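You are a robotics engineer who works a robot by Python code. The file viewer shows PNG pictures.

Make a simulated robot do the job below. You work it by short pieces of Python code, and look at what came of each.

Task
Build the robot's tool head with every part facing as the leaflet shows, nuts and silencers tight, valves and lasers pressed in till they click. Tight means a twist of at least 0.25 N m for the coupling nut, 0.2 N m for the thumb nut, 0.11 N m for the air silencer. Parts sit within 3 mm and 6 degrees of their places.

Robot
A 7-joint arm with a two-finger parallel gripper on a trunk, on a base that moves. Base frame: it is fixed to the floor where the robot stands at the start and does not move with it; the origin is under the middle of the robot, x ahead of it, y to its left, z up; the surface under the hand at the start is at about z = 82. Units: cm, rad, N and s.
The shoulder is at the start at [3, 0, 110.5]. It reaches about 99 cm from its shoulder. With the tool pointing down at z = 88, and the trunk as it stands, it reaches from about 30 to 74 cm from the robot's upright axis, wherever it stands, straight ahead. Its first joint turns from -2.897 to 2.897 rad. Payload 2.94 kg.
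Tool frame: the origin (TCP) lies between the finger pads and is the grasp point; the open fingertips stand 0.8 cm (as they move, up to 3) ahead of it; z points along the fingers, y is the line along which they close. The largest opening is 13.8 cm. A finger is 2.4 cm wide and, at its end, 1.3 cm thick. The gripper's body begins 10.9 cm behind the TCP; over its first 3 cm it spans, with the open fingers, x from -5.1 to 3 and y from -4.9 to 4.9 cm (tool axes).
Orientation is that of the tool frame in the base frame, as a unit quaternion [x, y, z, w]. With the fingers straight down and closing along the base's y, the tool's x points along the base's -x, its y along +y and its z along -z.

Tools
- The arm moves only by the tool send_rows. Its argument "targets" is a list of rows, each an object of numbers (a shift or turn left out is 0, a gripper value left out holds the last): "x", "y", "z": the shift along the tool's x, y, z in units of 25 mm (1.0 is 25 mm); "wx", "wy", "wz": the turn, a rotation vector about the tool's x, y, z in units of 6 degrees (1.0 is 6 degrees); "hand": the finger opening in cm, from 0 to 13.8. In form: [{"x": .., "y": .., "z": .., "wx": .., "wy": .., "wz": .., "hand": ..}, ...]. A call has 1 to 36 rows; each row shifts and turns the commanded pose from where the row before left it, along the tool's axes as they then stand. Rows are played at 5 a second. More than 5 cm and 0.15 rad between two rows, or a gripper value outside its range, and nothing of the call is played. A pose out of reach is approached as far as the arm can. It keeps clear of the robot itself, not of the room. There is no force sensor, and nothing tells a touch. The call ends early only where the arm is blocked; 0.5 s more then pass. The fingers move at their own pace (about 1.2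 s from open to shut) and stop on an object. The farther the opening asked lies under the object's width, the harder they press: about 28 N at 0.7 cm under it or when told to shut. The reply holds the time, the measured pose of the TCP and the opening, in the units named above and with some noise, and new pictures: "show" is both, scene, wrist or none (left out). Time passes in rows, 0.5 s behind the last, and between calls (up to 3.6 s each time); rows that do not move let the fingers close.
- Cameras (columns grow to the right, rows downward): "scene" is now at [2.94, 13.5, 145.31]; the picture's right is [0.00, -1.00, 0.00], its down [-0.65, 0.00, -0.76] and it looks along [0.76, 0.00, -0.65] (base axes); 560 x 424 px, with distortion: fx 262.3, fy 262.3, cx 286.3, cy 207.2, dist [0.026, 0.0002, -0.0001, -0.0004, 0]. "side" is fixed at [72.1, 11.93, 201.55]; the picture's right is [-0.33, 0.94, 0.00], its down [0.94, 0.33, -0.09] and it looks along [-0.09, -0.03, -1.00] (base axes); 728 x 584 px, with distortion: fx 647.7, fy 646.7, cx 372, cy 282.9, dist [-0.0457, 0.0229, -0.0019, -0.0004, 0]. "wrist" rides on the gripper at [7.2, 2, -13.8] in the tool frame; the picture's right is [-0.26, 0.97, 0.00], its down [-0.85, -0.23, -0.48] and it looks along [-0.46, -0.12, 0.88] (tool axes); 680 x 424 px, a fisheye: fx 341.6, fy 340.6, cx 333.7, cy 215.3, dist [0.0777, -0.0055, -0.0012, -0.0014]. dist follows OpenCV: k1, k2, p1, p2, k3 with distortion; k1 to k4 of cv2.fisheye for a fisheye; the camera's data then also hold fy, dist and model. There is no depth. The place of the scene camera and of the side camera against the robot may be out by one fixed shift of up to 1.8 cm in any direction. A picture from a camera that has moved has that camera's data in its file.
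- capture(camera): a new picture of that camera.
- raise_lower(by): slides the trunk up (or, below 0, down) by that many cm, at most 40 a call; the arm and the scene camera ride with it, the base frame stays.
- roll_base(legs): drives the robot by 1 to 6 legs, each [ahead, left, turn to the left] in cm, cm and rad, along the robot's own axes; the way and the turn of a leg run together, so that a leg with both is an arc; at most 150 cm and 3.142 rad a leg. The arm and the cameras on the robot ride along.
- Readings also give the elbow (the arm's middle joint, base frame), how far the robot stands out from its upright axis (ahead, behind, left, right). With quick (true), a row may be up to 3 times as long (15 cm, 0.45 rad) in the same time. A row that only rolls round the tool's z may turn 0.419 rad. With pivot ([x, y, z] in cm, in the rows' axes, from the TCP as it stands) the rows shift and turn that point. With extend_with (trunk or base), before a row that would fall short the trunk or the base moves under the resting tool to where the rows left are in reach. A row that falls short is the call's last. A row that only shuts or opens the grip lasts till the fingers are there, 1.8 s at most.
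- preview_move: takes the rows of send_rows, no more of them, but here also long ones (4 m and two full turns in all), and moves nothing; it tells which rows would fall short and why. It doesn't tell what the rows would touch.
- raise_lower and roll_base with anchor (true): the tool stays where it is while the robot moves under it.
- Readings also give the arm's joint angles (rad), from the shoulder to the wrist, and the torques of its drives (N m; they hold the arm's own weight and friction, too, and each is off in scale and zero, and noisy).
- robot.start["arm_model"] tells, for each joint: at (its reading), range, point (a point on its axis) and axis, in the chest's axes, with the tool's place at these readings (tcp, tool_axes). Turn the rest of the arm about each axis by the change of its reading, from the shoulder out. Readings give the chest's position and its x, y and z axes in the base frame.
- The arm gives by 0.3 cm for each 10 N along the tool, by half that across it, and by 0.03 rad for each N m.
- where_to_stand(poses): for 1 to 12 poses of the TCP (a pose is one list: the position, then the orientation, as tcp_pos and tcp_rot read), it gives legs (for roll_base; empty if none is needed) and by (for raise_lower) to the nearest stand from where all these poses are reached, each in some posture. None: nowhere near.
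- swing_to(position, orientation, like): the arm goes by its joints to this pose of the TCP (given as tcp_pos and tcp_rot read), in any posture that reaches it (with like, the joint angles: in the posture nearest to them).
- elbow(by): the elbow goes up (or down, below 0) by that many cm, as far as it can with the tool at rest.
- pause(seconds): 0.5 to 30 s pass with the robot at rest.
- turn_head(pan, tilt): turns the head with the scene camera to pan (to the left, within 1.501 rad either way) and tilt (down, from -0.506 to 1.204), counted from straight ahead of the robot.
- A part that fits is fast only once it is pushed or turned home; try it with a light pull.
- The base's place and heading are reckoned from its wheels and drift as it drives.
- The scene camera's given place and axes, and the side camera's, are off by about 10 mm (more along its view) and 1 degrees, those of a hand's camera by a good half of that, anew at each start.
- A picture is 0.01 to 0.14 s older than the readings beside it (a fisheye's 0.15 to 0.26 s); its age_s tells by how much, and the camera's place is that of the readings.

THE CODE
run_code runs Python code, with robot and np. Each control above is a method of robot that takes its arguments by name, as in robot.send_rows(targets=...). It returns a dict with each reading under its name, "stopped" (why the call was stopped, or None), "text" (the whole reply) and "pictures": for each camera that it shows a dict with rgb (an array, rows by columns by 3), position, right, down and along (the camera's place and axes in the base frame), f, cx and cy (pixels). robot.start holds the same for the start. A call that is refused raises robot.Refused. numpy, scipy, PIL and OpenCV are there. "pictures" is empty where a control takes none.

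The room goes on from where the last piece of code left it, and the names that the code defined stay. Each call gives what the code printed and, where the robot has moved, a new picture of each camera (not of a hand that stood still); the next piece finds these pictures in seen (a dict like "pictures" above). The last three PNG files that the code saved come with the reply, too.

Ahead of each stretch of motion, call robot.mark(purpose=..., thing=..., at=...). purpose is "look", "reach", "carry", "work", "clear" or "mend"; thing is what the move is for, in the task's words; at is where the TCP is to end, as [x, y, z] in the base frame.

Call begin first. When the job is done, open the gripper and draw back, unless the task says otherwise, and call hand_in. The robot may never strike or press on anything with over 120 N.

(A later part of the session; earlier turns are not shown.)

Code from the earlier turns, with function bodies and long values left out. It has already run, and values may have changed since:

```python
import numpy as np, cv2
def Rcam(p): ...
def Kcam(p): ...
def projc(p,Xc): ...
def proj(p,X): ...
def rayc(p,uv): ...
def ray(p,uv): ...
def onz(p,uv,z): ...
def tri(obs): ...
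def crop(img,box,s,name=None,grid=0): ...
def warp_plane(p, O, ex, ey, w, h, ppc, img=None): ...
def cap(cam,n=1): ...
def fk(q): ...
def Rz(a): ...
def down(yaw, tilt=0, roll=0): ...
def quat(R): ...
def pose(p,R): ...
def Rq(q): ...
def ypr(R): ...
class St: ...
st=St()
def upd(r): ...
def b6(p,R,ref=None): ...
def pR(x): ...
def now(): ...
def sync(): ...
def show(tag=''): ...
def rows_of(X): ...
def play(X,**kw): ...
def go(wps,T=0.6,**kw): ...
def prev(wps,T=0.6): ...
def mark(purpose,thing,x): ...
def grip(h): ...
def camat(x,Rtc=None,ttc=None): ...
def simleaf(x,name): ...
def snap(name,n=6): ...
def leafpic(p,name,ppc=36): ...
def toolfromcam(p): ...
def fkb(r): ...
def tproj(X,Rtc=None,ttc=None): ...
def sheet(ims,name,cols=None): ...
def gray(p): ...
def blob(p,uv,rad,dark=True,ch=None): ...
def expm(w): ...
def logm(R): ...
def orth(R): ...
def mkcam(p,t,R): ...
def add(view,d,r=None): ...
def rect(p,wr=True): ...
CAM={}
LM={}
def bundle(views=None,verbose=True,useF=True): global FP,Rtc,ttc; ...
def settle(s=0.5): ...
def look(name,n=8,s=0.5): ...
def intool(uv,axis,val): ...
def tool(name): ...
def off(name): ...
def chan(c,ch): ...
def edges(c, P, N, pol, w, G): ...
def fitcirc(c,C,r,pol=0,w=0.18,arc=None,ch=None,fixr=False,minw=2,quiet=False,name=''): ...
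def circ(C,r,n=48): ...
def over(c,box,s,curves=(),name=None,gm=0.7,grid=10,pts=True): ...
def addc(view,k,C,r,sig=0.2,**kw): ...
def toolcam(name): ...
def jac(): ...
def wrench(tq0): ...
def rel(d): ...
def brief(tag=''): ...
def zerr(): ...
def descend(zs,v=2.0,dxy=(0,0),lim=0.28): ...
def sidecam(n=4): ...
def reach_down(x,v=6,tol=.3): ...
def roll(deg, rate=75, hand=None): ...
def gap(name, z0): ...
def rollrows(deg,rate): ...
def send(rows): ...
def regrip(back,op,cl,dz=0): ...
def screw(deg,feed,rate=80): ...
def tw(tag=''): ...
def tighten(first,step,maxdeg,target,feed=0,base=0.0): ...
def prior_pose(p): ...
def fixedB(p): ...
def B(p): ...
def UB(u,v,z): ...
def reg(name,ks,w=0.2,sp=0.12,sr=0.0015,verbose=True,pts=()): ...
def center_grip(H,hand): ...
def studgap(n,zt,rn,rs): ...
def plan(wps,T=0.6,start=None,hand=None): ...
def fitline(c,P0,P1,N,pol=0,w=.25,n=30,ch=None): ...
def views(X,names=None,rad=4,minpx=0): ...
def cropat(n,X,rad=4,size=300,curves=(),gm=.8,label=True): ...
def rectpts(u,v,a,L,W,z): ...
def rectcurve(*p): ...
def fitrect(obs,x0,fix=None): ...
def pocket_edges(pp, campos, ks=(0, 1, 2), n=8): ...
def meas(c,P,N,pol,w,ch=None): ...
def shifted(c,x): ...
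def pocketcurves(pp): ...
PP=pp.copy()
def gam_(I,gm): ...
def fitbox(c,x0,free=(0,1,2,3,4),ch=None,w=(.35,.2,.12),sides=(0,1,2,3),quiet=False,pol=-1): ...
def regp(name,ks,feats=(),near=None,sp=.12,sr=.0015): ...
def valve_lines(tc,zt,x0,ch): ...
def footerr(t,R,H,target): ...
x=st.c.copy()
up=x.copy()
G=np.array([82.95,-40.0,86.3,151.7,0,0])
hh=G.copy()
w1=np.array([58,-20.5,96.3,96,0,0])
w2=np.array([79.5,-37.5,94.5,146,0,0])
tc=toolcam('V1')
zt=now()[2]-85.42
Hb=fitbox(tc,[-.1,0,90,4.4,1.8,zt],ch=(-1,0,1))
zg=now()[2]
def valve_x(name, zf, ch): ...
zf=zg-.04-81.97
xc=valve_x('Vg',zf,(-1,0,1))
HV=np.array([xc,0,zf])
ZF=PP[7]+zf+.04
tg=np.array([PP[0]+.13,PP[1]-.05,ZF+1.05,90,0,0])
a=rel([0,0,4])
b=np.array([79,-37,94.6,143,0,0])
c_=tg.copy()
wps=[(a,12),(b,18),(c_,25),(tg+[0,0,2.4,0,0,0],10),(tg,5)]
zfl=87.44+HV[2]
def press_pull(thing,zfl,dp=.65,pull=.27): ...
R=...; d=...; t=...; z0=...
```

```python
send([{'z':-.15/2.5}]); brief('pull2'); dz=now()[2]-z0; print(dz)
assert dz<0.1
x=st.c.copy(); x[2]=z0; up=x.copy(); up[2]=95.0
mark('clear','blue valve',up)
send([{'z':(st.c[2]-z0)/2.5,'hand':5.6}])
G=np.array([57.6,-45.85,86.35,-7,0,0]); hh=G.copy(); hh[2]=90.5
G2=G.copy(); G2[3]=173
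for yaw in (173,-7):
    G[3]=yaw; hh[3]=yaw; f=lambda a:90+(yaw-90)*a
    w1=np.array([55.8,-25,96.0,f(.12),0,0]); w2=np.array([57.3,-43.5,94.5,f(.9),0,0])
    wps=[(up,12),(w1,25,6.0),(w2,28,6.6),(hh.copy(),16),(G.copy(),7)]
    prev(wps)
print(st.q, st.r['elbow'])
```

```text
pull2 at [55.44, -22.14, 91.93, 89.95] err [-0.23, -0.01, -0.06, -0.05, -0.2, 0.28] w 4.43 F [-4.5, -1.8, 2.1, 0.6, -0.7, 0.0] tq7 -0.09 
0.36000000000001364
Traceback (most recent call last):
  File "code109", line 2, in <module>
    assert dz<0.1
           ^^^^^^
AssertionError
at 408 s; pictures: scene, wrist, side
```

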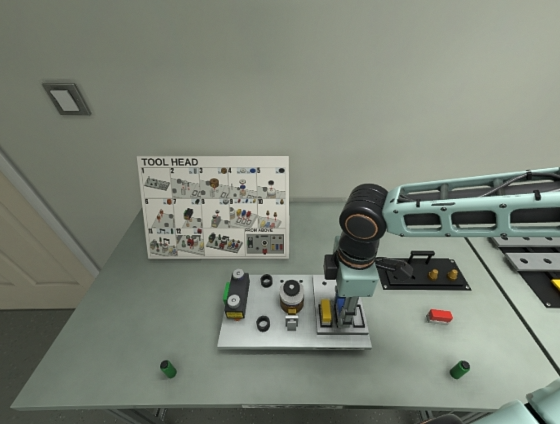

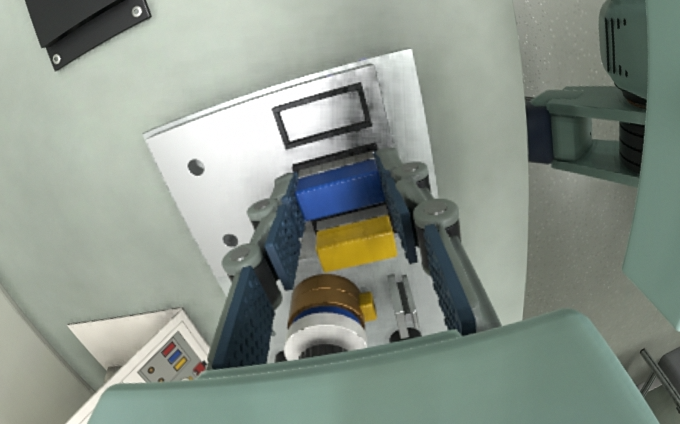

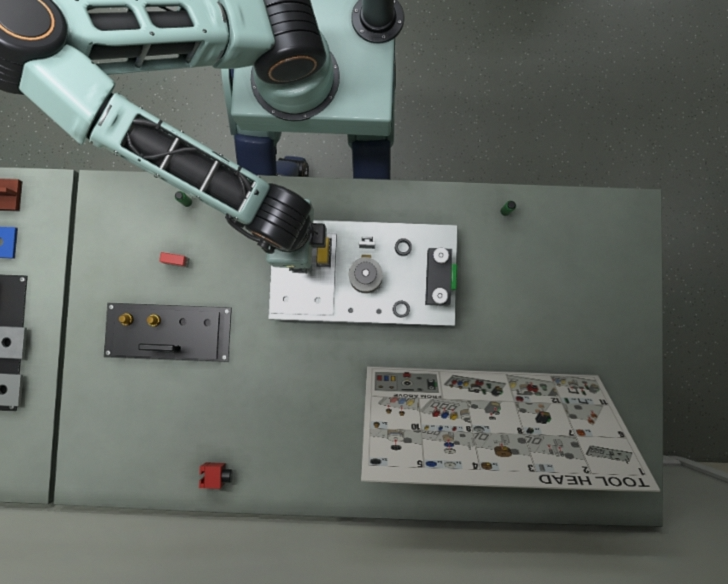

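```python
look('Vm',s=0); t,R=regp('Vm',(2,),('sL','sR')); d=footerr(t,R,HV,(PP[0],PP[1])); valve_x('Vm',zf,(-1,0,1))
for l in st.log[-6:]: print(l['time_s'],B(l['tcp_pos']).round(2),l['joint angles'],l['joint torques'],l['chest position'])
sheet([over(CAM[n],(260,80,420,250),4,(),gm=.8,grid=20,pts=False) for n in('Vk','Vl','Vm')],'a.png')
```

```text
regp Vm d [-0.11 -0.1  -0.26] [0.02 0.   0.13] mad px 0.17 feat [0.1 0.3 0.4 0.1] 
   tool [ 55.505 -22.123  91.639] [90.19 -0.07  0.36] off [-0.17  0.   -0.35  0.19 -0.07  0.36]
foot [ 55.48  -22.118  87.56 ] need [0.04  0.022]
Vm far [-0.817 -0.783] near [0.849 0.876] span 1.662 xc -0.016 y -0.002
403.7 [ 55.39 -22.27  92.43] [1.26, 0.918, 1.689, 2.464, -1.045, 1.147, -0.447] [1.07, -8.7, 5.37, -4.05, 0.05, -0.24, -0.06] [30.1, -16.03, 110.39]
404.2 [ 55.4  -22.27  92.44] [1.26, 0.918, 1.689, 2.464, -1.045, 1.147, -0.449] [0.82, -8.89, 5.62, -4.19, 0.12, -0.2, -0.08] [30.1, -16.03, 110.39]
405.4 [ 55.37 -22.22  91.51] [1.244, 0.92, 1.658, 2.473, -1.07, 1.126, -0.435] [-0.17, -8.7, 4.9, -4.13, 0.08, -0.45, -0.01] [30.09, -16.04, 110.39]
406.5 [ 55.37 -22.21  91.57] [1.239, 0.93, 1.653, 2.473, -1.082, 1.131, -0.426] [-0.3, -7.43, 0.41, -1.51, -0.54, -1.12, -0.03] [30.09, -16.05, 110.45]
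407.4 [ 55.37 -22.21  91.57] [1.246, 0.929, 1.662, 2.477, -1.079, 1.131, -0.428] [0.93, -9.79, 6.69, -5.45, -0.25, -0.47, -0.11] [30.13, -15.97, 110.4]
408.0 [ 55.44 -22.14  91.93] [1.248, 0.929, 1.667, 2.468, -1.066, 1.141, -0.436] [0.43, -9.08, 5.39, -5.26, -0.28, -0.4, -0.09] [30.13, -15.97, 110.45]
at 408 s; pictures: a.png
```

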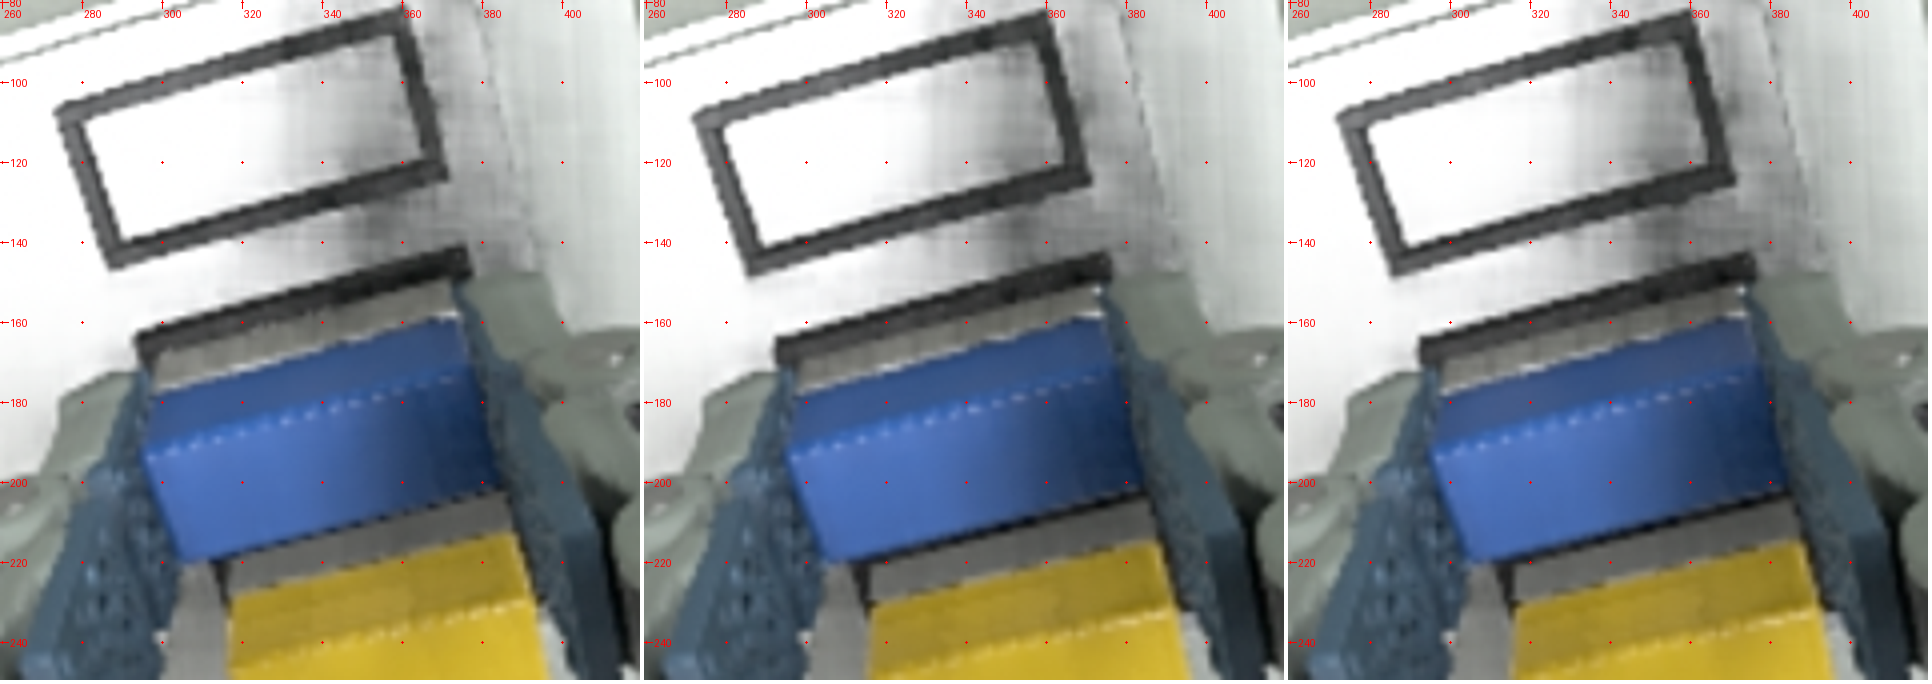

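```python
def pshift(a,b,boxes):
    out=[]
    for x0,y0,x1,y1 in boxes:
        A_=CAM[a]['rgb'].astype(np.float32).mean(2); B_=CAM[b]['rgb'].astype(np.float32).mean(2)
        m=np.zeros(A_.shape,np.uint8); Wm=np.array([[1,0,x0],[0,1,y0]],np.float32)
        try:
            cc,Wm=cv2.findTransformECC(A_[y0:y1,x0:x1].copy(),B_,Wm,cv2.MOTION_TRANSLATION,(3,60,1e-5),None,3); out.append((Wm[:,2]-[x0,y0]).round(2).tolist())
        except Exception as e: out.append(None)
    print(a,b,out)
BX=[(180,150,212,184),(265,75,380,150),(315,212,400,270),(290,275,380,330),(40,20,150,75),(300,175,385,205)]
pshift('Vk','Vl',BX); pshift('Vl','Vm',BX)
BY=[(160,100,192,132),(245,15,365,90),(280,240,370,345),(20,0,90,40),(300,175,385,205)]
pshift('Yk','Yl',BY); pshift('Yl','Ym',BY)
c=CAM['Vl']; 
for X in ([63.98,-24.86,87.36],[55.5,-25.7,87.9],[55.5,-18.5,90.8],[59.5,-11,90]): print((proj(shifted(c,np.array([0,0,.1])),np.array(X))-proj(c,np.array(X))).round(2))
```

```text
Vk Vl [[-1.45, 1.56], [-1.04, 1.28], [-0.27, 1.41], [-0.36, 2.45], [-1.66, 0.71], [0.03, 0.08]]
Vl Vm [[-0.03, 0.02], [0.02, 0.02], [0.03, 0.04], [0.09, -0.01], [-0.07, 0.03], [0.19, 0.14]]
Yk Yl [[-2.3, 0.48], [-1.11, -0.18], [-0.52, 2.08], [-2.53, 0.11], [-0.11, -0.03]]
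Yl Ym [[-0.02, 0.01], [-0.02, 0.03], [0.05, 0.01], [-0.02, 0.1], [-0.01, -0.04]]
[[ 0.56 -0.57]]
[[ 0.05 -0.38]]
[[-0.1 -1. ]]
[[ 0.02 -1.04]]
at 408 s; pictures: none, as the robot has not moved
```

```python
x=st.c.copy(); x[2]=91.6; up=x.copy(); up[2]=95.0
def redpath(yaw):
    G=np.array([57.6,-45.85,86.35,yaw,0,0]); hh=G.copy(); hh[2]=90.5; f=lambda a:90+(yaw-90)*a
    w1=np.array([55.8,-25,96.0,f(.12),0,0]); w2=np.array([57.3,-43.5,94.5,f(.9),0,0])
    return G,[(up,12),(w1,25,6.0),(w2,28,6.6),(hh,16),(G,7)]
for yaw in (173,-7): prev(redpath(yaw)[1])
print(st.q, st.r['elbow'], B(st.r['elbow']))
```

```text
19 rows: every row is in reach
20 rows: every row is in reach
[ 1.248  0.929  1.667  2.468 -1.066  1.141 -0.436] [52.27, -36.64, 132.23] [ 39.0095316  -50.52622036 132.23      ]
at 408 s; pictures: scene, wrist, side
```

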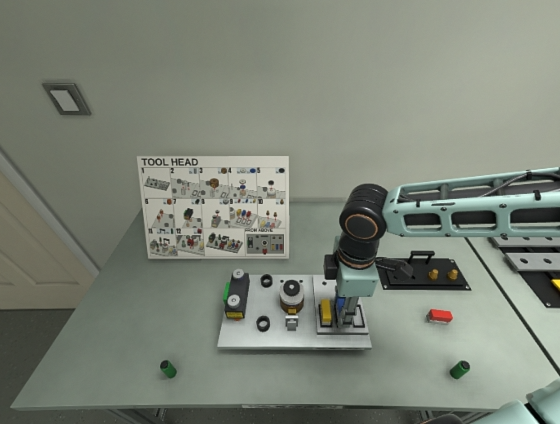

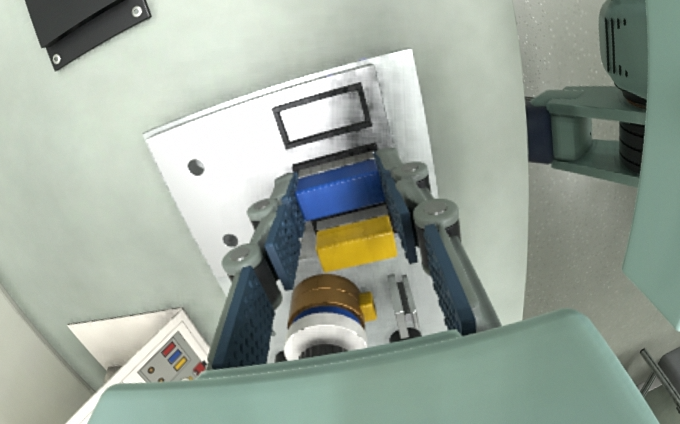

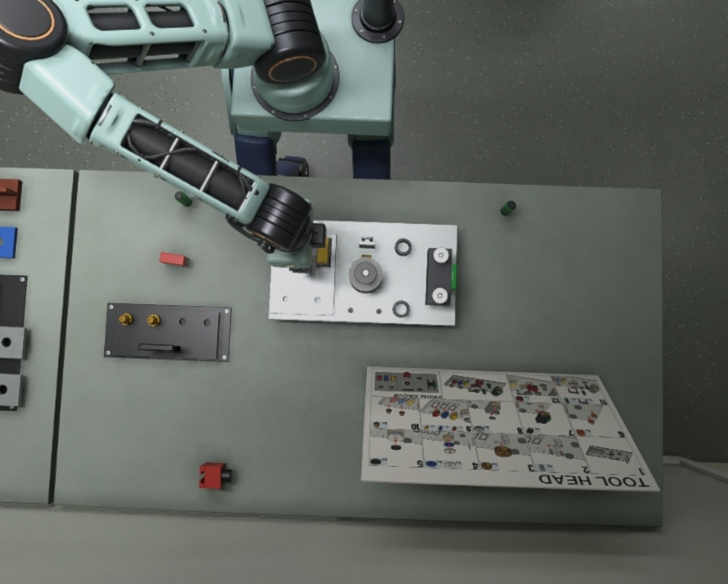

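```python
mark('clear','blue valve',up)
send([{'z':(st.c[2]-91.6)/2.5,'hand':5.6}])
G,wps=redpath(-7); mark('reach','red valve',G)
go(wps); show(); look('R1')
tc=toolcam('R1'); zt=now()[2]-85.42
Hr=fitbox(tc,[-.1,0,90,4.4,1.8,zt],ch=(1,-1,0))
CAM['t']=tc; cropat('t',(0,0,zt+1),4.5,600,[rectcurve(*Hr)]).save('a.png')
```

```text
t 413.3 at [57.1, -45.9, 86.1, -7.09, -0.23, 0.02] err [-0.5, -0.05, -0.25, -0.09, -0.23, 0.02] w 6.48 stop None
   q [1.61, 0.86, 1.23, 2.23, -1.1, 0.93, 0.45] tq [0.64, -12.15, 5.63, -3.18, 0.08, -0.27, 0.01] chest z 110.5
box [-0.025 -0.318 89.878  4.358  1.84   0.7  ] mad 0.09 n 72 72
at 414 s; pictures: scene, wrist, side, a.png
```

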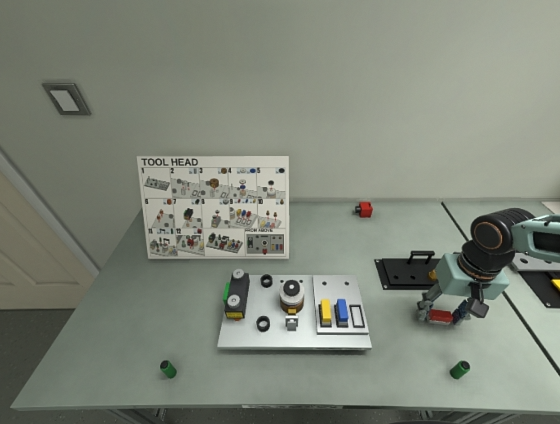

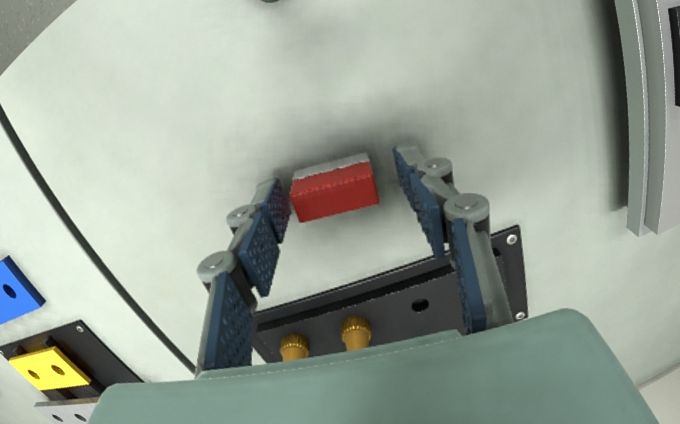

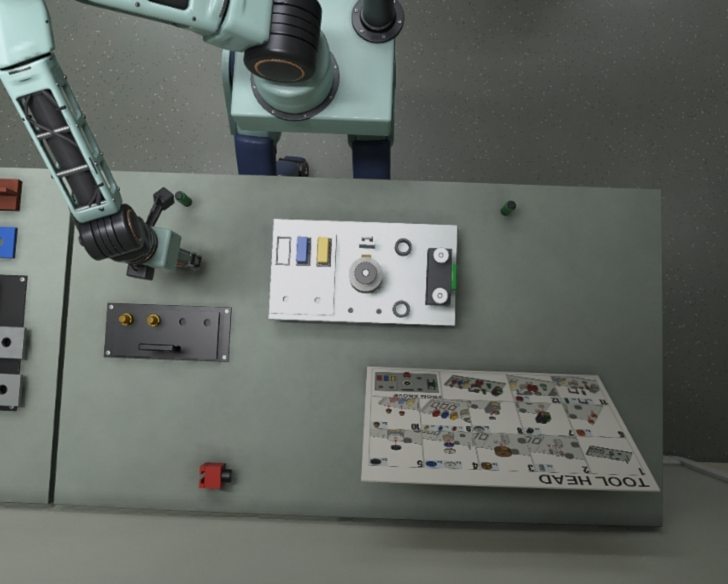

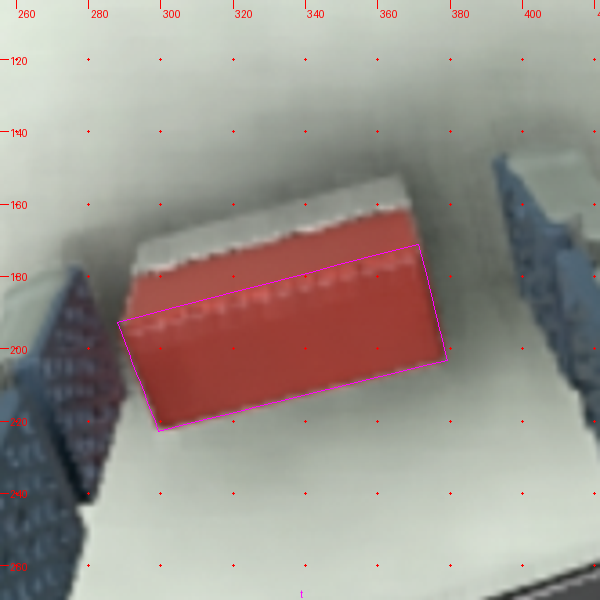

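```python
center_grip([0,Hr[1]],3.3); show('grip'); look('Rg',s=0); zg=(now()[2]+st.c[2]-.05)/2
assert 4.2<st.w<4.6
zf=zg-.02-81.97; print('zf',zf)
xc=valve_x('Rg',zf,(1,-1,0)); HV=np.array([xc,0,zf])
ZF=87.45+zf
tg=np.array([PP[0]+.13,PP[1]-PP[2]-.05,ZF+1.0,90,0,0]); tg[:2]-=(down(90,0,0)@[xc,0,0])[:2]
mark('carry','red valve',np.r_[tg[:2],ZF])
a=rel([0,0,4]); b=np.array([57.3,-43,94.2,5,0,0]); c_=tg.copy(); c_[2]=96.2; c_[1]-=1.2
wps=[(a,12),(b,18),(c_,25),(tg+[0,0,2.4,0,0,0],10),(tg,5)]
prev(wps); go(wps); show(); look('Rh')
t,R=regp('Rh',(),('sL','sR'),near=2); valve_x('Rh',zf,(1,-1,0)); d=footerr(t,R,HV,(PP[0],PP[1]-PP[2]))
cropat('Rh',(55.5,-25,88),5,665,pocketcurves(PP)).save('a.png')
```

```text
grip t 414.7 at [57.16, -46.13, 86.11, -7.09, -0.23, 0.02] err [-0.4, 0.03, -0.24, -0.09, -0.23, 0.02] w 4.41 stop None
   q [1.61, 0.86, 1.23, 2.22, -1.1, 0.93, 0.44] tq [0.69, -12.42, 5.37, -3.73, 0.08, -0.18, 0.01] chest z 110.5
zf 4.214999999999961
Rg far [-0.878 -0.879] near [0.806 0.787] span 1.675 xc -0.088 y -0.012
21 rows: every row is in reach
 t 419.2 at [55.39, -25.92, 92.53, 89.63, 0.18, 0.14] err [-0.26, -0.08, -0.13, -0.37, 0.18, 0.14] w 4.41 stop None
   q [1.39, 0.96, 1.7, 2.47, -1.07, 1.17, -0.55] tq [1.39, -8.52, 5.49, -3.87, 0.1, -0.27, -0.04] chest z 110.55
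regp Rh d [ 0.   -0.03  0.  ] [ 0.02 -0.01 -0.02] mad px 0.15 feat [-0.8  0.1  1.7  0. ] 
   tool [ 55.595 -25.809  92.575] [89.77  0.22  0.08] off [-0.06  0.03 -0.09 -0.23  0.22  0.08]
Rh far [-0.892 -0.88 ] near [0.797 0.803] span 1.686 xc -0.09 y -0.018
foot [ 55.589 -25.705  88.361] need [-0.069  0.002]
at 420 s; pictures: scene, wrist, side, a.png
```

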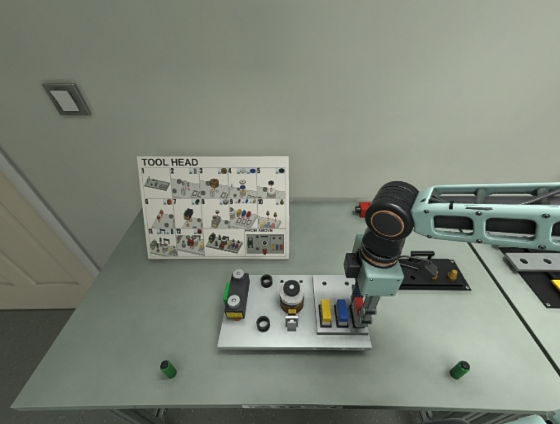

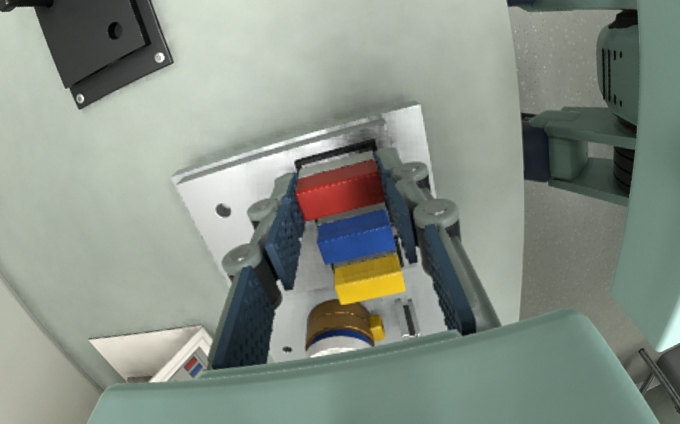

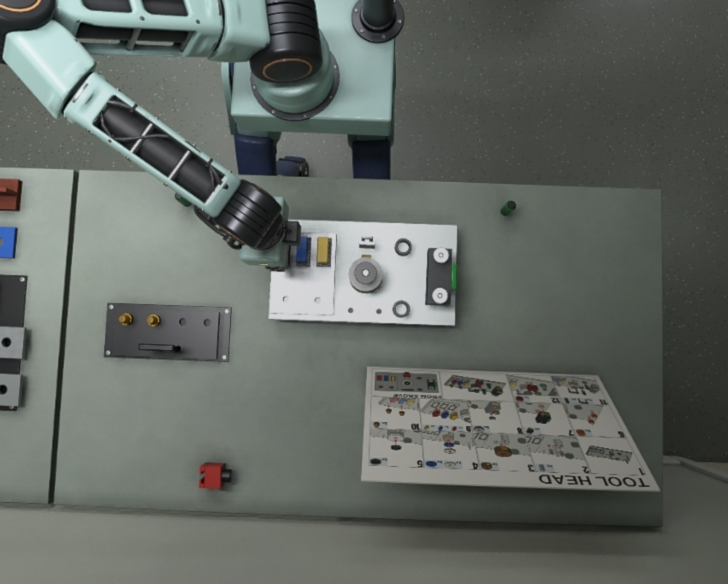

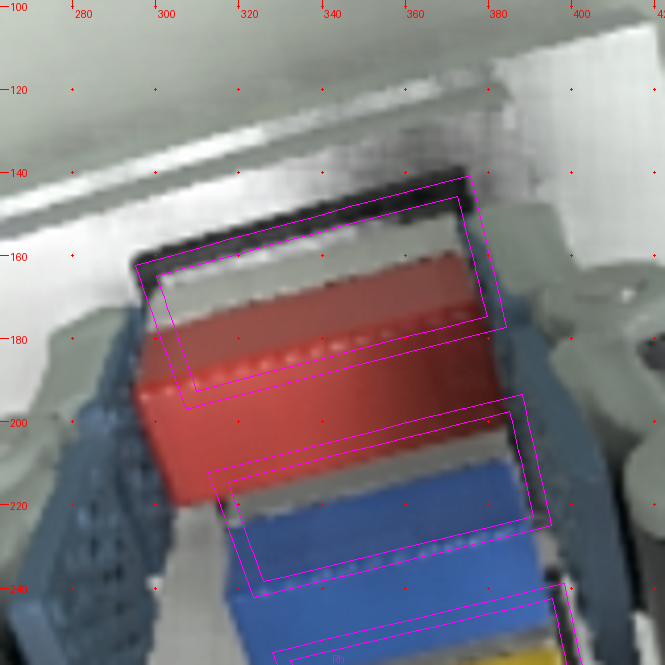

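```python
t,R=regp('Rh',(),('sR',),near=2); d=footerr(t,R,HV,(PP[0],PP[1]-PP[2])); TQ0=st.tq.copy()
assert np.abs(d).max()<.15
zfl=87.46+HV[2]
descend([zfl+.12],v=1.5,dxy=d+[.04,.02])
look('Rk',s=0); t,R=regp('Rk',(),('sR',),near=2); d=footerr(t,R,HV,(PP[0],PP[1]-PP[2])); valve_x('Rk',zf,(1,-1,0))
if (t+R@HV)[2]<87.8 and wrench(TQ0)[2]<9:
    mark('work','red valve',np.r_[st.c[:2],zfl])
    x=st.c.copy(); x[2]=zfl-.7; go([(x,1.8)],T=.2); brief('press'); look('Rl',s=0)
    t,R=regp('Rl',(),('sR',),near=2); d=footerr(t,R,HV,(PP[0],PP[1]-PP[2])); z0=t[2]
    x=st.c.copy(); x[2]=z0+.38; go([(x,2)],T=.2); brief('pull'); look('Rm',s=0)
    BR=[(200,195,235,232),(315,212,400,270),(335,265,405,310),(40,20,150,95),(300,175,385,205)]
    pshift('Rk','Rl',BR); pshift('Rl','Rm',BR)
cropat(list(CAM)[-1],(55.5,-25,88),5,665,pocketcurves(PP)).save('a.png')
```

```text
regp Rh d [-0.11 -0.03 -0.  ] [ 0.01 -0.01  0.04] mad px 0.23 feat [0.1 0.4] 
   tool [ 55.477 -25.809  92.57 ] [89.83  0.21  0.08] off [-0.17  0.03 -0.1  -0.17  0.21  0.08]
foot [ 55.472 -25.706  88.355] need [0.048 0.003]
z91.79499999999996 at [55.28, -25.88, 91.8, 89.63] err [-0.45, -0.06, 0.01, -0.37, 0.18, 0.14] w 4.41 F [2.8, 2.5, -2.5, -0.6, 0.6, 0.0] tq7 -0.09 
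regp Rk d [-0.02  0.01  0.01] [ 0.01 -0.02  0.05] mad px 0.46 feat [0.1 0.8] 
   tool [ 55.538 -25.713  91.755] [89.83  0.17  0.11] off [-0.2   0.1  -0.04 -0.17  0.17  0.11]
foot [ 55.53  -25.613  87.541] need [-0.01 -0.09]
Rk far [-0.9   -0.893] near [0.795 0.805] span 1.697 xc -0.095 y -0.016
press at [55.43, -25.87, 91.46, 89.63] err [-0.3, -0.06, 0.49, -0.37, 0.02, 0.16] w 4.41 F [-3.8, -0.9, 21.2, -0.3, 0.1, -0.1] tq7 -0.07 
regp Rl d [-0.13 -0.07 -0.01] [ 0.01 -0.01  0.05] mad px 0.18 feat [0.1 0.6] 
   tool [ 55.499 -25.73   91.518] [89.82  0.06  0.13] off [-0.24  0.09  0.54 -0.18  0.06  0.13]
foot [ 55.49  -25.637  87.303] need [ 0.03  -0.065]
pull at [55.44, -25.88, 91.46, 89.63] err [-0.3, -0.06, -0.44, -0.37, 0.02, 0.16] w 4.41 F [0.7, 1.6, -7.1, -0.2, 0.7, 0.1] tq7 -0.06 
Rk Rl [[-1.26, 2.44], [-0.1, 2.28], [0.2, 3.14], [-1.89, 1.12], [0.7, 0.16]]
Rl Rm [[0.0, -0.01], [-0.04, 0.01], [-0.05, -0.02], [-0.07, -0.0], [-0.1, 0.12]]
at 423 s; pictures: scene, wrist, side, a.png
```

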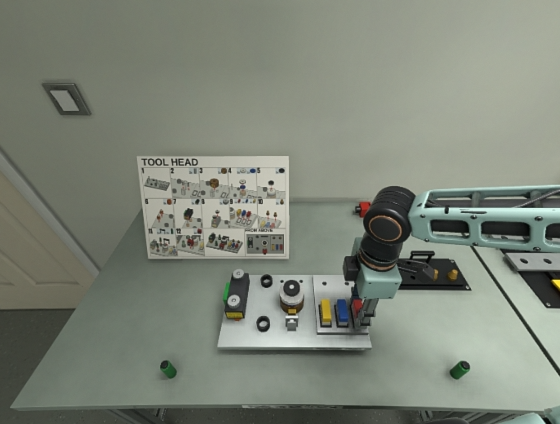

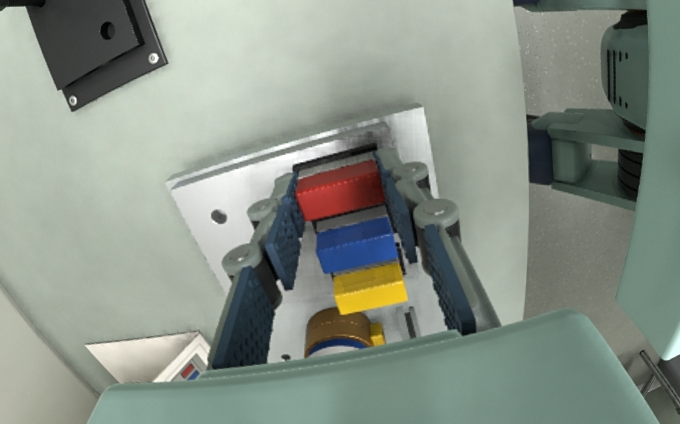

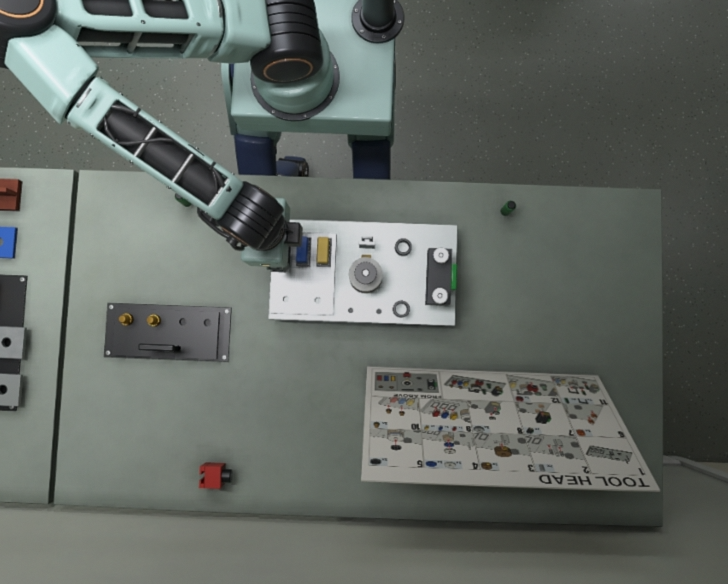

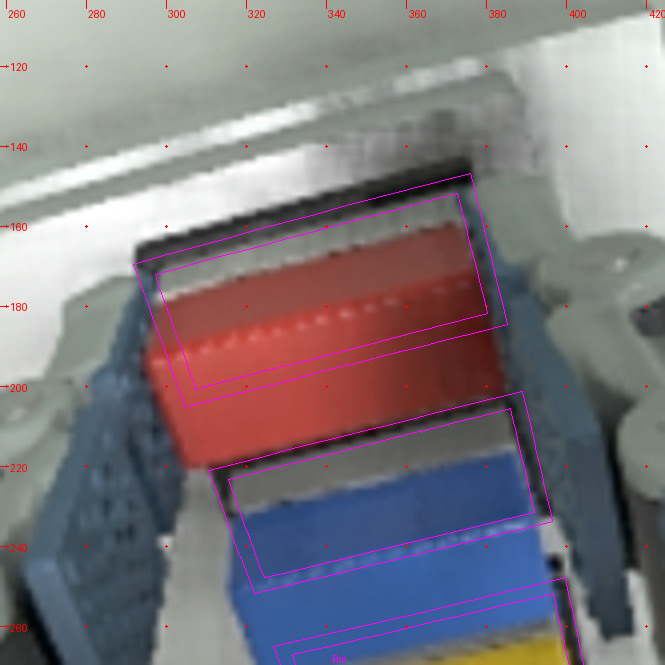

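```python
for X in [(68.5,-48.8,85),(68.5,-53.6,85),(73.2,-47,86)]:
    print(X,[(round(d),n,u.tolist()) for d,n,u in views(X)][:16])
sheet([cropat(n,(68.5,-51,85),6,440) for n in ['D1g','D2g','D1u','D1','V1','R1','B3','G2','A1']],'a.png',3)
```

```text
(68.5, -48.8, 85) [(21, 'D2g', [360.0, 253.0]), (24, 'D1g', [375.0, 306.0]), (25, 'Rg', [366.0, 341.0]), (25, 'R1', [362.0, 341.0]), (26, 'V1', [576.0, 252.0]), (26, 'Vg', [576.0, 253.0]), (26, 'Sg', [661.0, 151.0]), (26, 'S2', [661.0, 151.0]), (27, 'D1u', [370.0, 274.0]), (28, 'D1', [369.0, 255.0]), (31, 'E2', [136.0, 345.0]), (31, 'Eg', [136.0, 345.0]), (34, 'B1', [36.0, 100.0]), (34, 'B2', [40.0, 161.0]), (35, 'E1', [165.0, 284.0]), (38, 'A1', [174.0, 225.0])]
(68.5, -53.6, 85) [(24, 'D2g', [376.0, 307.0]), (27, 'V1', [629.0, 208.0]), (27, 'Vg', [629.0, 210.0]), (27, 'D1g', [387.0, 348.0]), (30, 'Eg', [95.0, 305.0]), (30, 'E2', [96.0, 304.0]), (30, 'D1u', [382.0, 316.0]), (31, 'D1', [380.0, 297.0]), (34, 'E1', [134.0, 247.0]), (40, 'A1', [139.0, 235.0]), (51, 'Bk', [21.0, 333.0]), (52, 'Uk', [30.0, 321.0]), (53, 'Wk', [35.0, 316.0]), (53, 'Nn', [649.0, 286.0]), (54, 'Nt', [638.0, 302.0]), (54, 'Uh', [49.0, 299.0])]
(73.2, -47, 86) [(20, 'D2g', [435.0, 219.0]), (22, 'V1', [536.0, 234.0]), (22, 'Vg', [536.0, 236.0]), (22, 'D1g', [443.0, 280.0]), (25, 'D1u', [430.0, 248.0]), (27, 'D1', [425.0, 231.0]), (28, 'B3', [23.0, 244.0]), (29, 'Bg', [22.0, 244.0]), (32, 'B1', [64.0, 149.0]), (32, 'B2', [72.0, 207.0]), (38, 'A1', [205.0, 262.0]), (39, 'E1', [142.0, 315.0]), (48, 'Nt', [657.0, 258.0]), (49, 'Wk', [83.0, 344.0]), (50, 'Uh', [96.0, 325.0]), (50, 'Wh', [96.0, 325.0])]
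at 423 s; pictures: a.png
```

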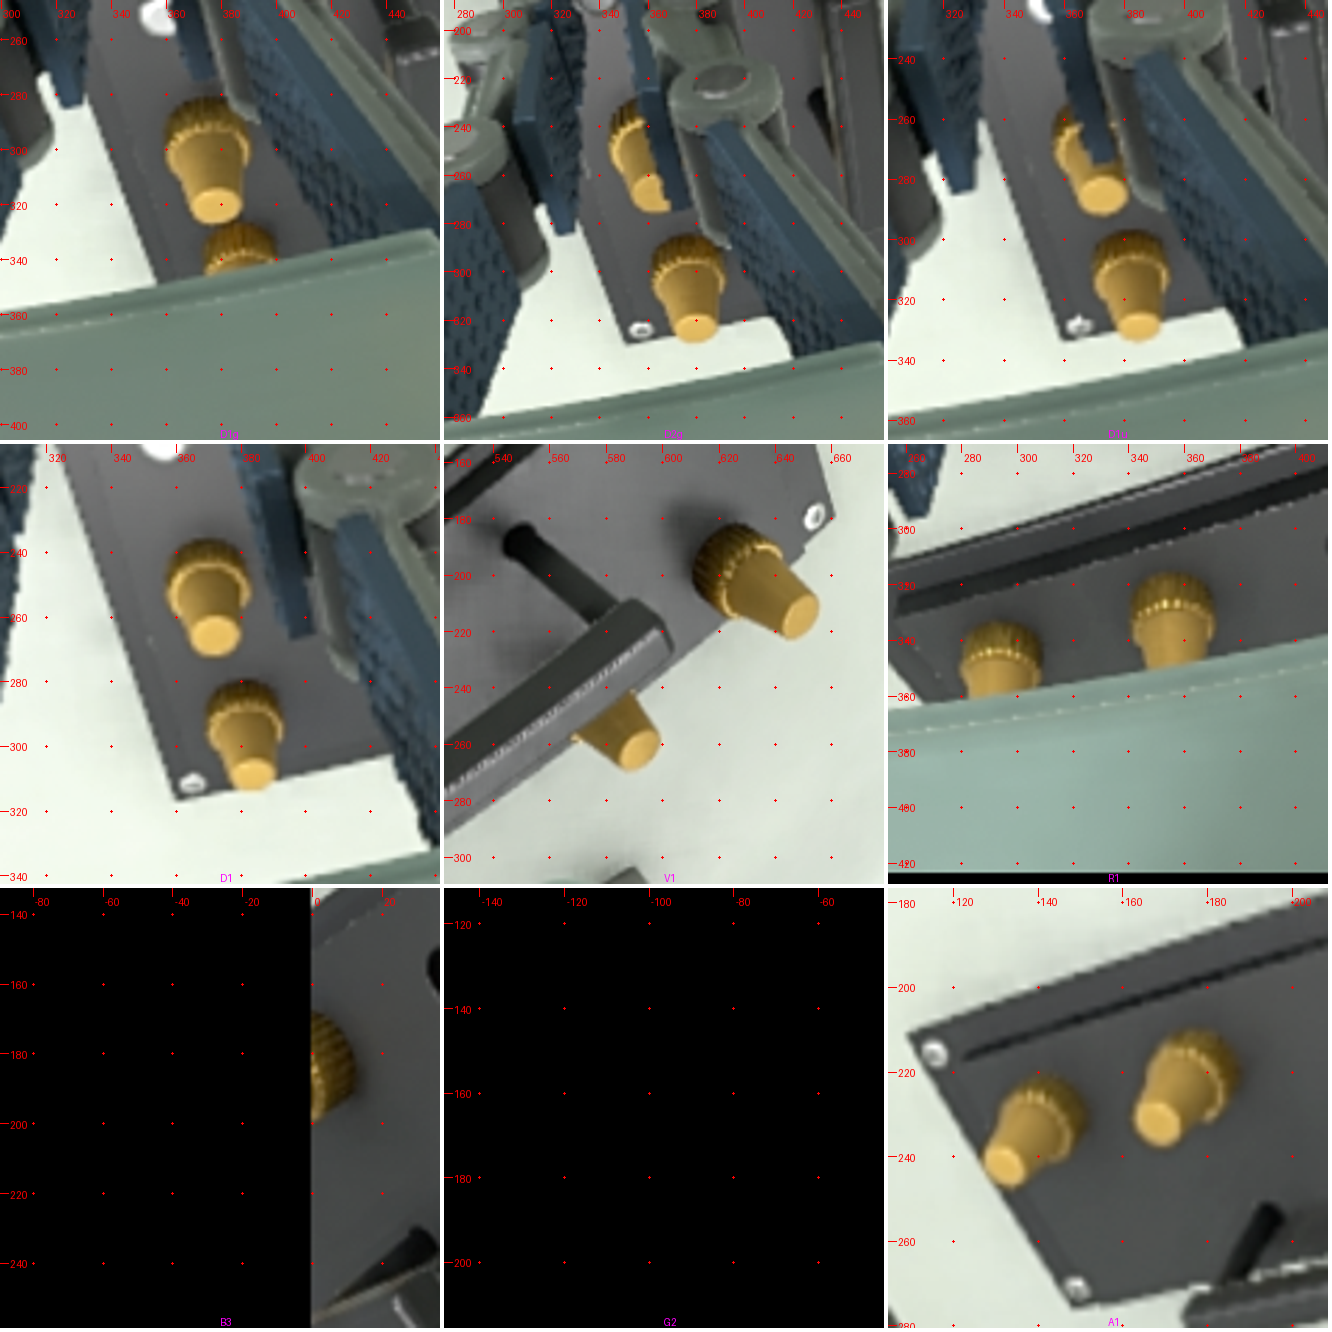

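```python
def T_(l):
    X,r=tri([(CAM[n],uv) for n,uv in l]); print(X.round(2),np.round(r,1).tolist()); return X
S1=T_([('D1g',(378,320.3)),('D1u',(372.3,284.8)),('D1',(371.5,265.6)),('V1',(592,260.8)),('A1',(168,232.3))])
S2_=T_([('D2g',(379.7,323.3)),('D1u',(384.8,329)),('D1',(384,308.8)),('V1',(649,214.5)),('A1',(132,242.3))])
for n in ('D1','D1g','D1u'):
    fitcirc(CAM[n],S1,.55,pol=-1,name=n,arc=[(100,440)] if 0 else None)
def silc(S,zb,zk,rk,rb,rt): return [circ([S[0],S[1],zb],rk),circ([S[0],S[1],zk],rk),circ([S[0],S[1],zk],rb),circ(S,rt)]
cv=silc(S1,83.25,84.55,1.05,.85,.55)+silc(S2_,83.25,84.55,1.05,.85,.55)
sheet([cropat(n,(S1+S2_)/2-[0,0,2],4.6,600,cv) for n in ['D1','V1','R1','A1']],'a.png',2)
print(LM.keys())
```

```text
[ 68.55 -48.99  86.28] [[-0.2, 0.8], [0.3, 1.3], [0.2, 0.8], [-3.3, -0.1], [-0.2, -0.4]]
[ 68.58 -53.93  86.35] [[0.1, 0.9], [0.2, 0.7], [-0.5, 0.6], [-3.1, -0.3], [-0.3, 0.2]]
circ D1 [ 68.583 -48.956  86.278] dia 1.212 n 72 mad 0.01
circ D1g [ 68.584 -48.962  86.278] dia 1.202 n 72 mad 0.011
circ D1u [ 68.572 -48.949  86.278] dia 1.199 n 72 mad 0.012
dict_keys(['dL', 'dR', 'hL', 'hR', 'sL', 'sR', 'cNL', 'cFL', 'white', 'nut1', 'lBR', 'kNL', 'kFL', 'p1NL', 'p1FL', 'p1FR', 'p1NR', 'f4', 'f8', 'f10', 'f13', 'f15', 'f16', 'f21', 'f22', 'f25', 'f28', 'f32', 'f34', 'f42', 'cNR', 'brown', 'f11', 'f12', 'f14', 'f17', 'f23', 'f27', 'f29', 'f40', 'f41', 'f19', 'f26', 'f2', 'f3', 'f6', 'f7', 'f9', 'f18', 'f24', 'f31', 'f33', 'f35', 'f36', 'f37', 'f38', 'f39', 'f43', 'f44', 'nut2', 'dw1', 'dw2', 'or1', 'kNR', 'or2', 'tF', 'rN', 'rF', 'tN', 'blue', 'black', 'bNL', 'lBL'])
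at 423 s; pictures: a.png
```

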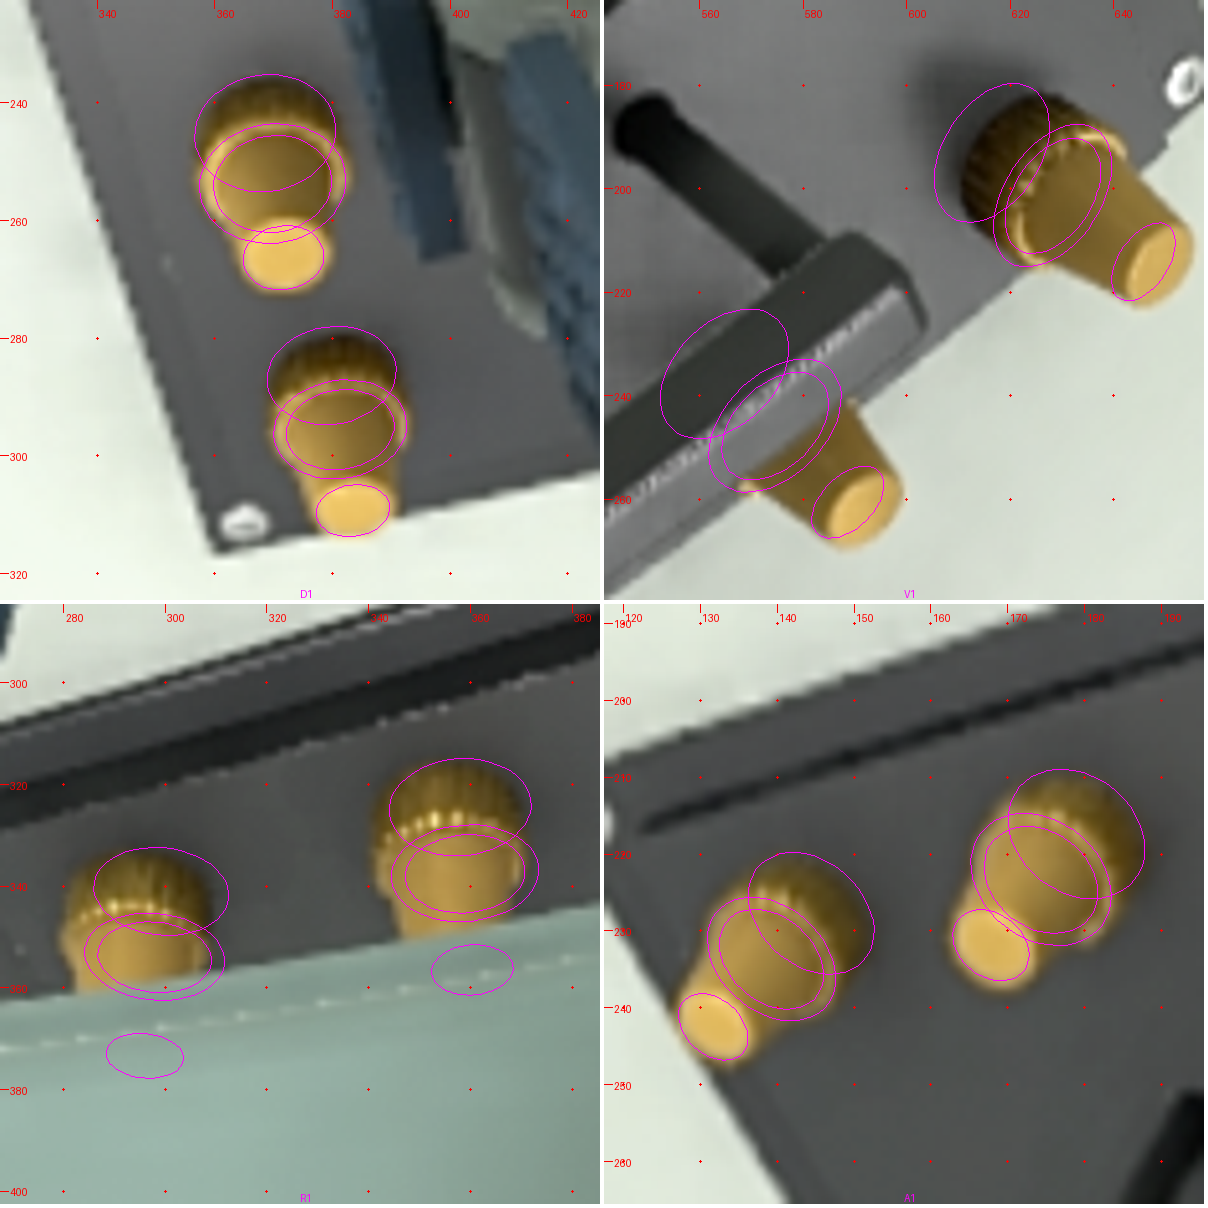

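```python
x=st.c.copy(); x[2]=91.55; up=x.copy(); up[2]=95.0
G=np.array([68.58+.3,-48.96,86.8,150,0,0]); hh=G.copy(); hh[2]=90.5
w1=np.array([57,-28.5,95.8,97,0,0]); w2=np.array([67.6,-46.8,94.0,145,0,0])
wps=[(up,12),(w1,25,5.4),(w2,28,3.9),(hh,14),(G,6)]
prev(wps)
mark('clear','red valve',up)
send([{'z':(st.c[2]-91.55)/2.5,'hand':5.6}])
mark('reach','air silencer',G)
go(wps); show(); look('Q1')
tc=toolcam('Q1'); zt=now()[2]-86.28
Hs,_=fitcirc(tc,[0,0,zt],.6,pol=-1,w=.45)
CAM['t']=tc
def silt(H,zt,rk=1.05): return [circ([H[0],H[1],zt+2.85],rk),circ([H[0],H[1],zt+1.75],rk),circ([H[0],H[1],zt],.6)]
cropat('t',(0,0,zt+1.5),4.0,700,silt(Hs,zt)).save('a.png')
```

```text
17 rows: every row is in reach
 t 427.4 at [68.44, -49.1, 86.88, 149.62, 0.24, -0.09] err [-0.44, -0.14, 0.08, -0.38, 0.24, -0.09] w 3.98 stop None
   q [1.44, 1.38, 1.51, 1.83, -1.39, 1.46, -2.24] tq [0.68, -16.38, 8.63, -1.13, 0.06, -0.26, -0.02] chest z 110.62
circ  [-0.168  0.037  0.6  ] dia 1.149 n 72 mad 0.012
at 428 s; pictures: scene, wrist, side, a.png
```

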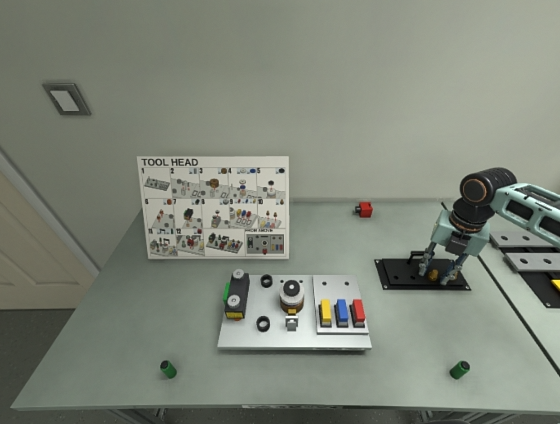

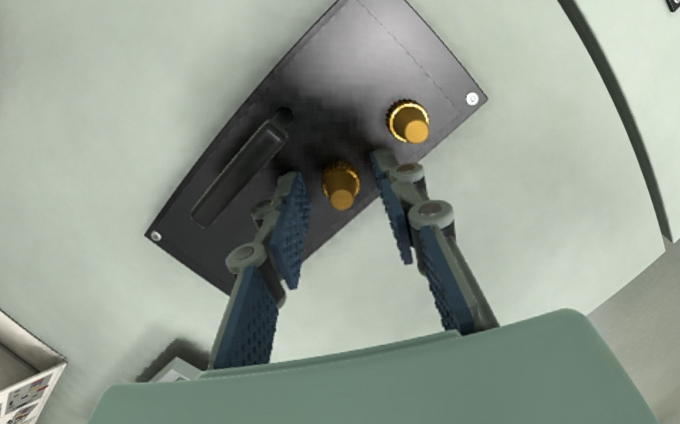

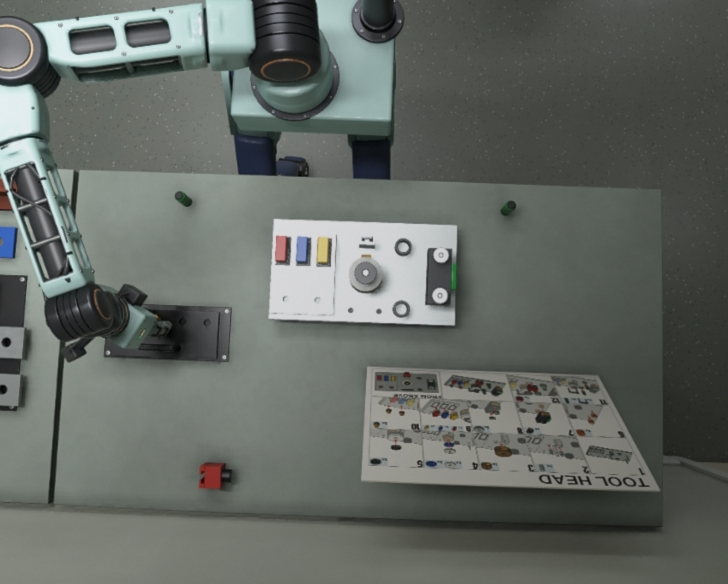

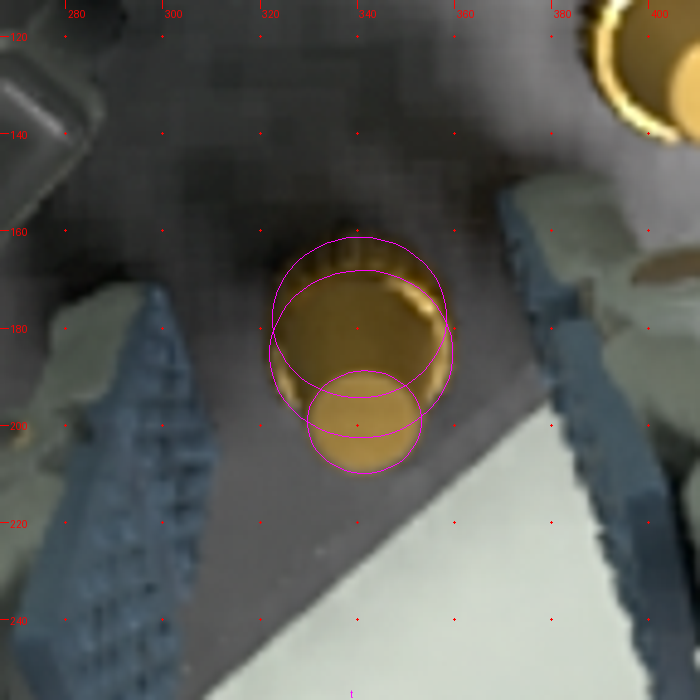

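```python
c=CAM['Q1']
print({k:np.round(v,2).tolist() for k,v in LM.items() if v[1]<-36 and 60<v[0]<80})
uvs={}
for nm_,uv in [('a',(472,99)),('b',(156,237))]:
    uvs[nm_]=blob(c,uv,7,dark=False); print(uvs[nm_], onz(c,uvs[nm_],82.45))
H2,_=fitcirc(tc,intool((417,131),2,zt),.6,pol=-1,w=.3); print('sep',np.linalg.norm(H2-Hs), np.linalg.norm(S1-S2_))
for n in ('D1','D1u','D2g'):
    C,_=fitcirc(CAM[n],S2_,.6,pol=-1,name=n)
Sa=T_([('D1',(364.8,311.3)),('V1',(654,179)),('A1',(115.5,215.5)),('Q1',tuple(uvs['a']))])
Sa=T_([('D1',(364.8,311.3)),('D1u',(365,328.5)),('D2g',(357,324.3)),('A1',(115.5,215.5))])
print(T_([('D1',(371.5,265.6)),('D1g',(378,320.3)),('A1',(168,232.3))]))
print(T_([('D1',(371.5,265.6)),('D1g',(378,320.3)),('Q1',tuple(proj(tc,Hs)[0]))]))
print(T_([('D1',(384,308.8)),('D2g',(379.7,323.3)),('Q1',tuple(proj(tc,H2)[0]))]))
print(onz(c,uvs['a'],Sa[2]))
```

```text
{'kNL': [66.33, -36.19, 82.45], 'kFL': [74.73, -36.16, 82.46], 'dw1': [68.52, -39.44, 85.0], 'dw2': [68.53, -43.94, 85.06], 'kNR': [66.39, -57.51, 82.52]}
[471.87321471  98.39178005] [ 66.13299653 -57.80700714  82.45      ]
[155.60219221 235.67552117] [ 74.63437527 -36.32457917  82.45      ]
circ  [2.381 4.386 0.6  ] dia 1.111 n 72 mad 0.008
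sep 5.0411854799339855 4.935516913364734
circ D1 [ 68.597 -53.913  86.351] dia 1.211 n 50 mad 0.012
circ D1u [ 68.562 -53.922  86.351] dia 1.258 n 34 mad 0.009
circ D2g [ 68.566 -53.898  86.351] dia 1.199 n 39 mad 0.01
[ 66.28 -57.7   82.49] [[-0.4, 1.3], [-1.7, -0.1], [-1.1, -0.0], [-2.5, -0.5]]
[ 66.36 -57.64  82.4 ] [[0.1, 0.1], [-0.1, 0.3], [-0.0, -0.5], [0.0, -0.0]]
[ 68.57 -48.93  86.3 ] [[0.3, 0.2], [-0.1, 0.3], [0.3, -0.3]]
[ 68.57239438 -48.92900293  86.29609335]
[ 68.49 -48.99  86.24] [[-0.7, 0.6], [-1.3, 0.6], [-2.6, -1.8]]
[ 68.48585532 -48.98861878  86.24083981]
[ 68.51 -54.03  86.23] [[-1.1, 0.6], [-0.8, 0.8], [-3.3, -2.2]]
[ 68.51320827 -54.03417485  86.23343509]
[ 66.11222568 -57.81623828  82.3986812 ]
at 428 s; pictures: none, as the robot has not moved
```

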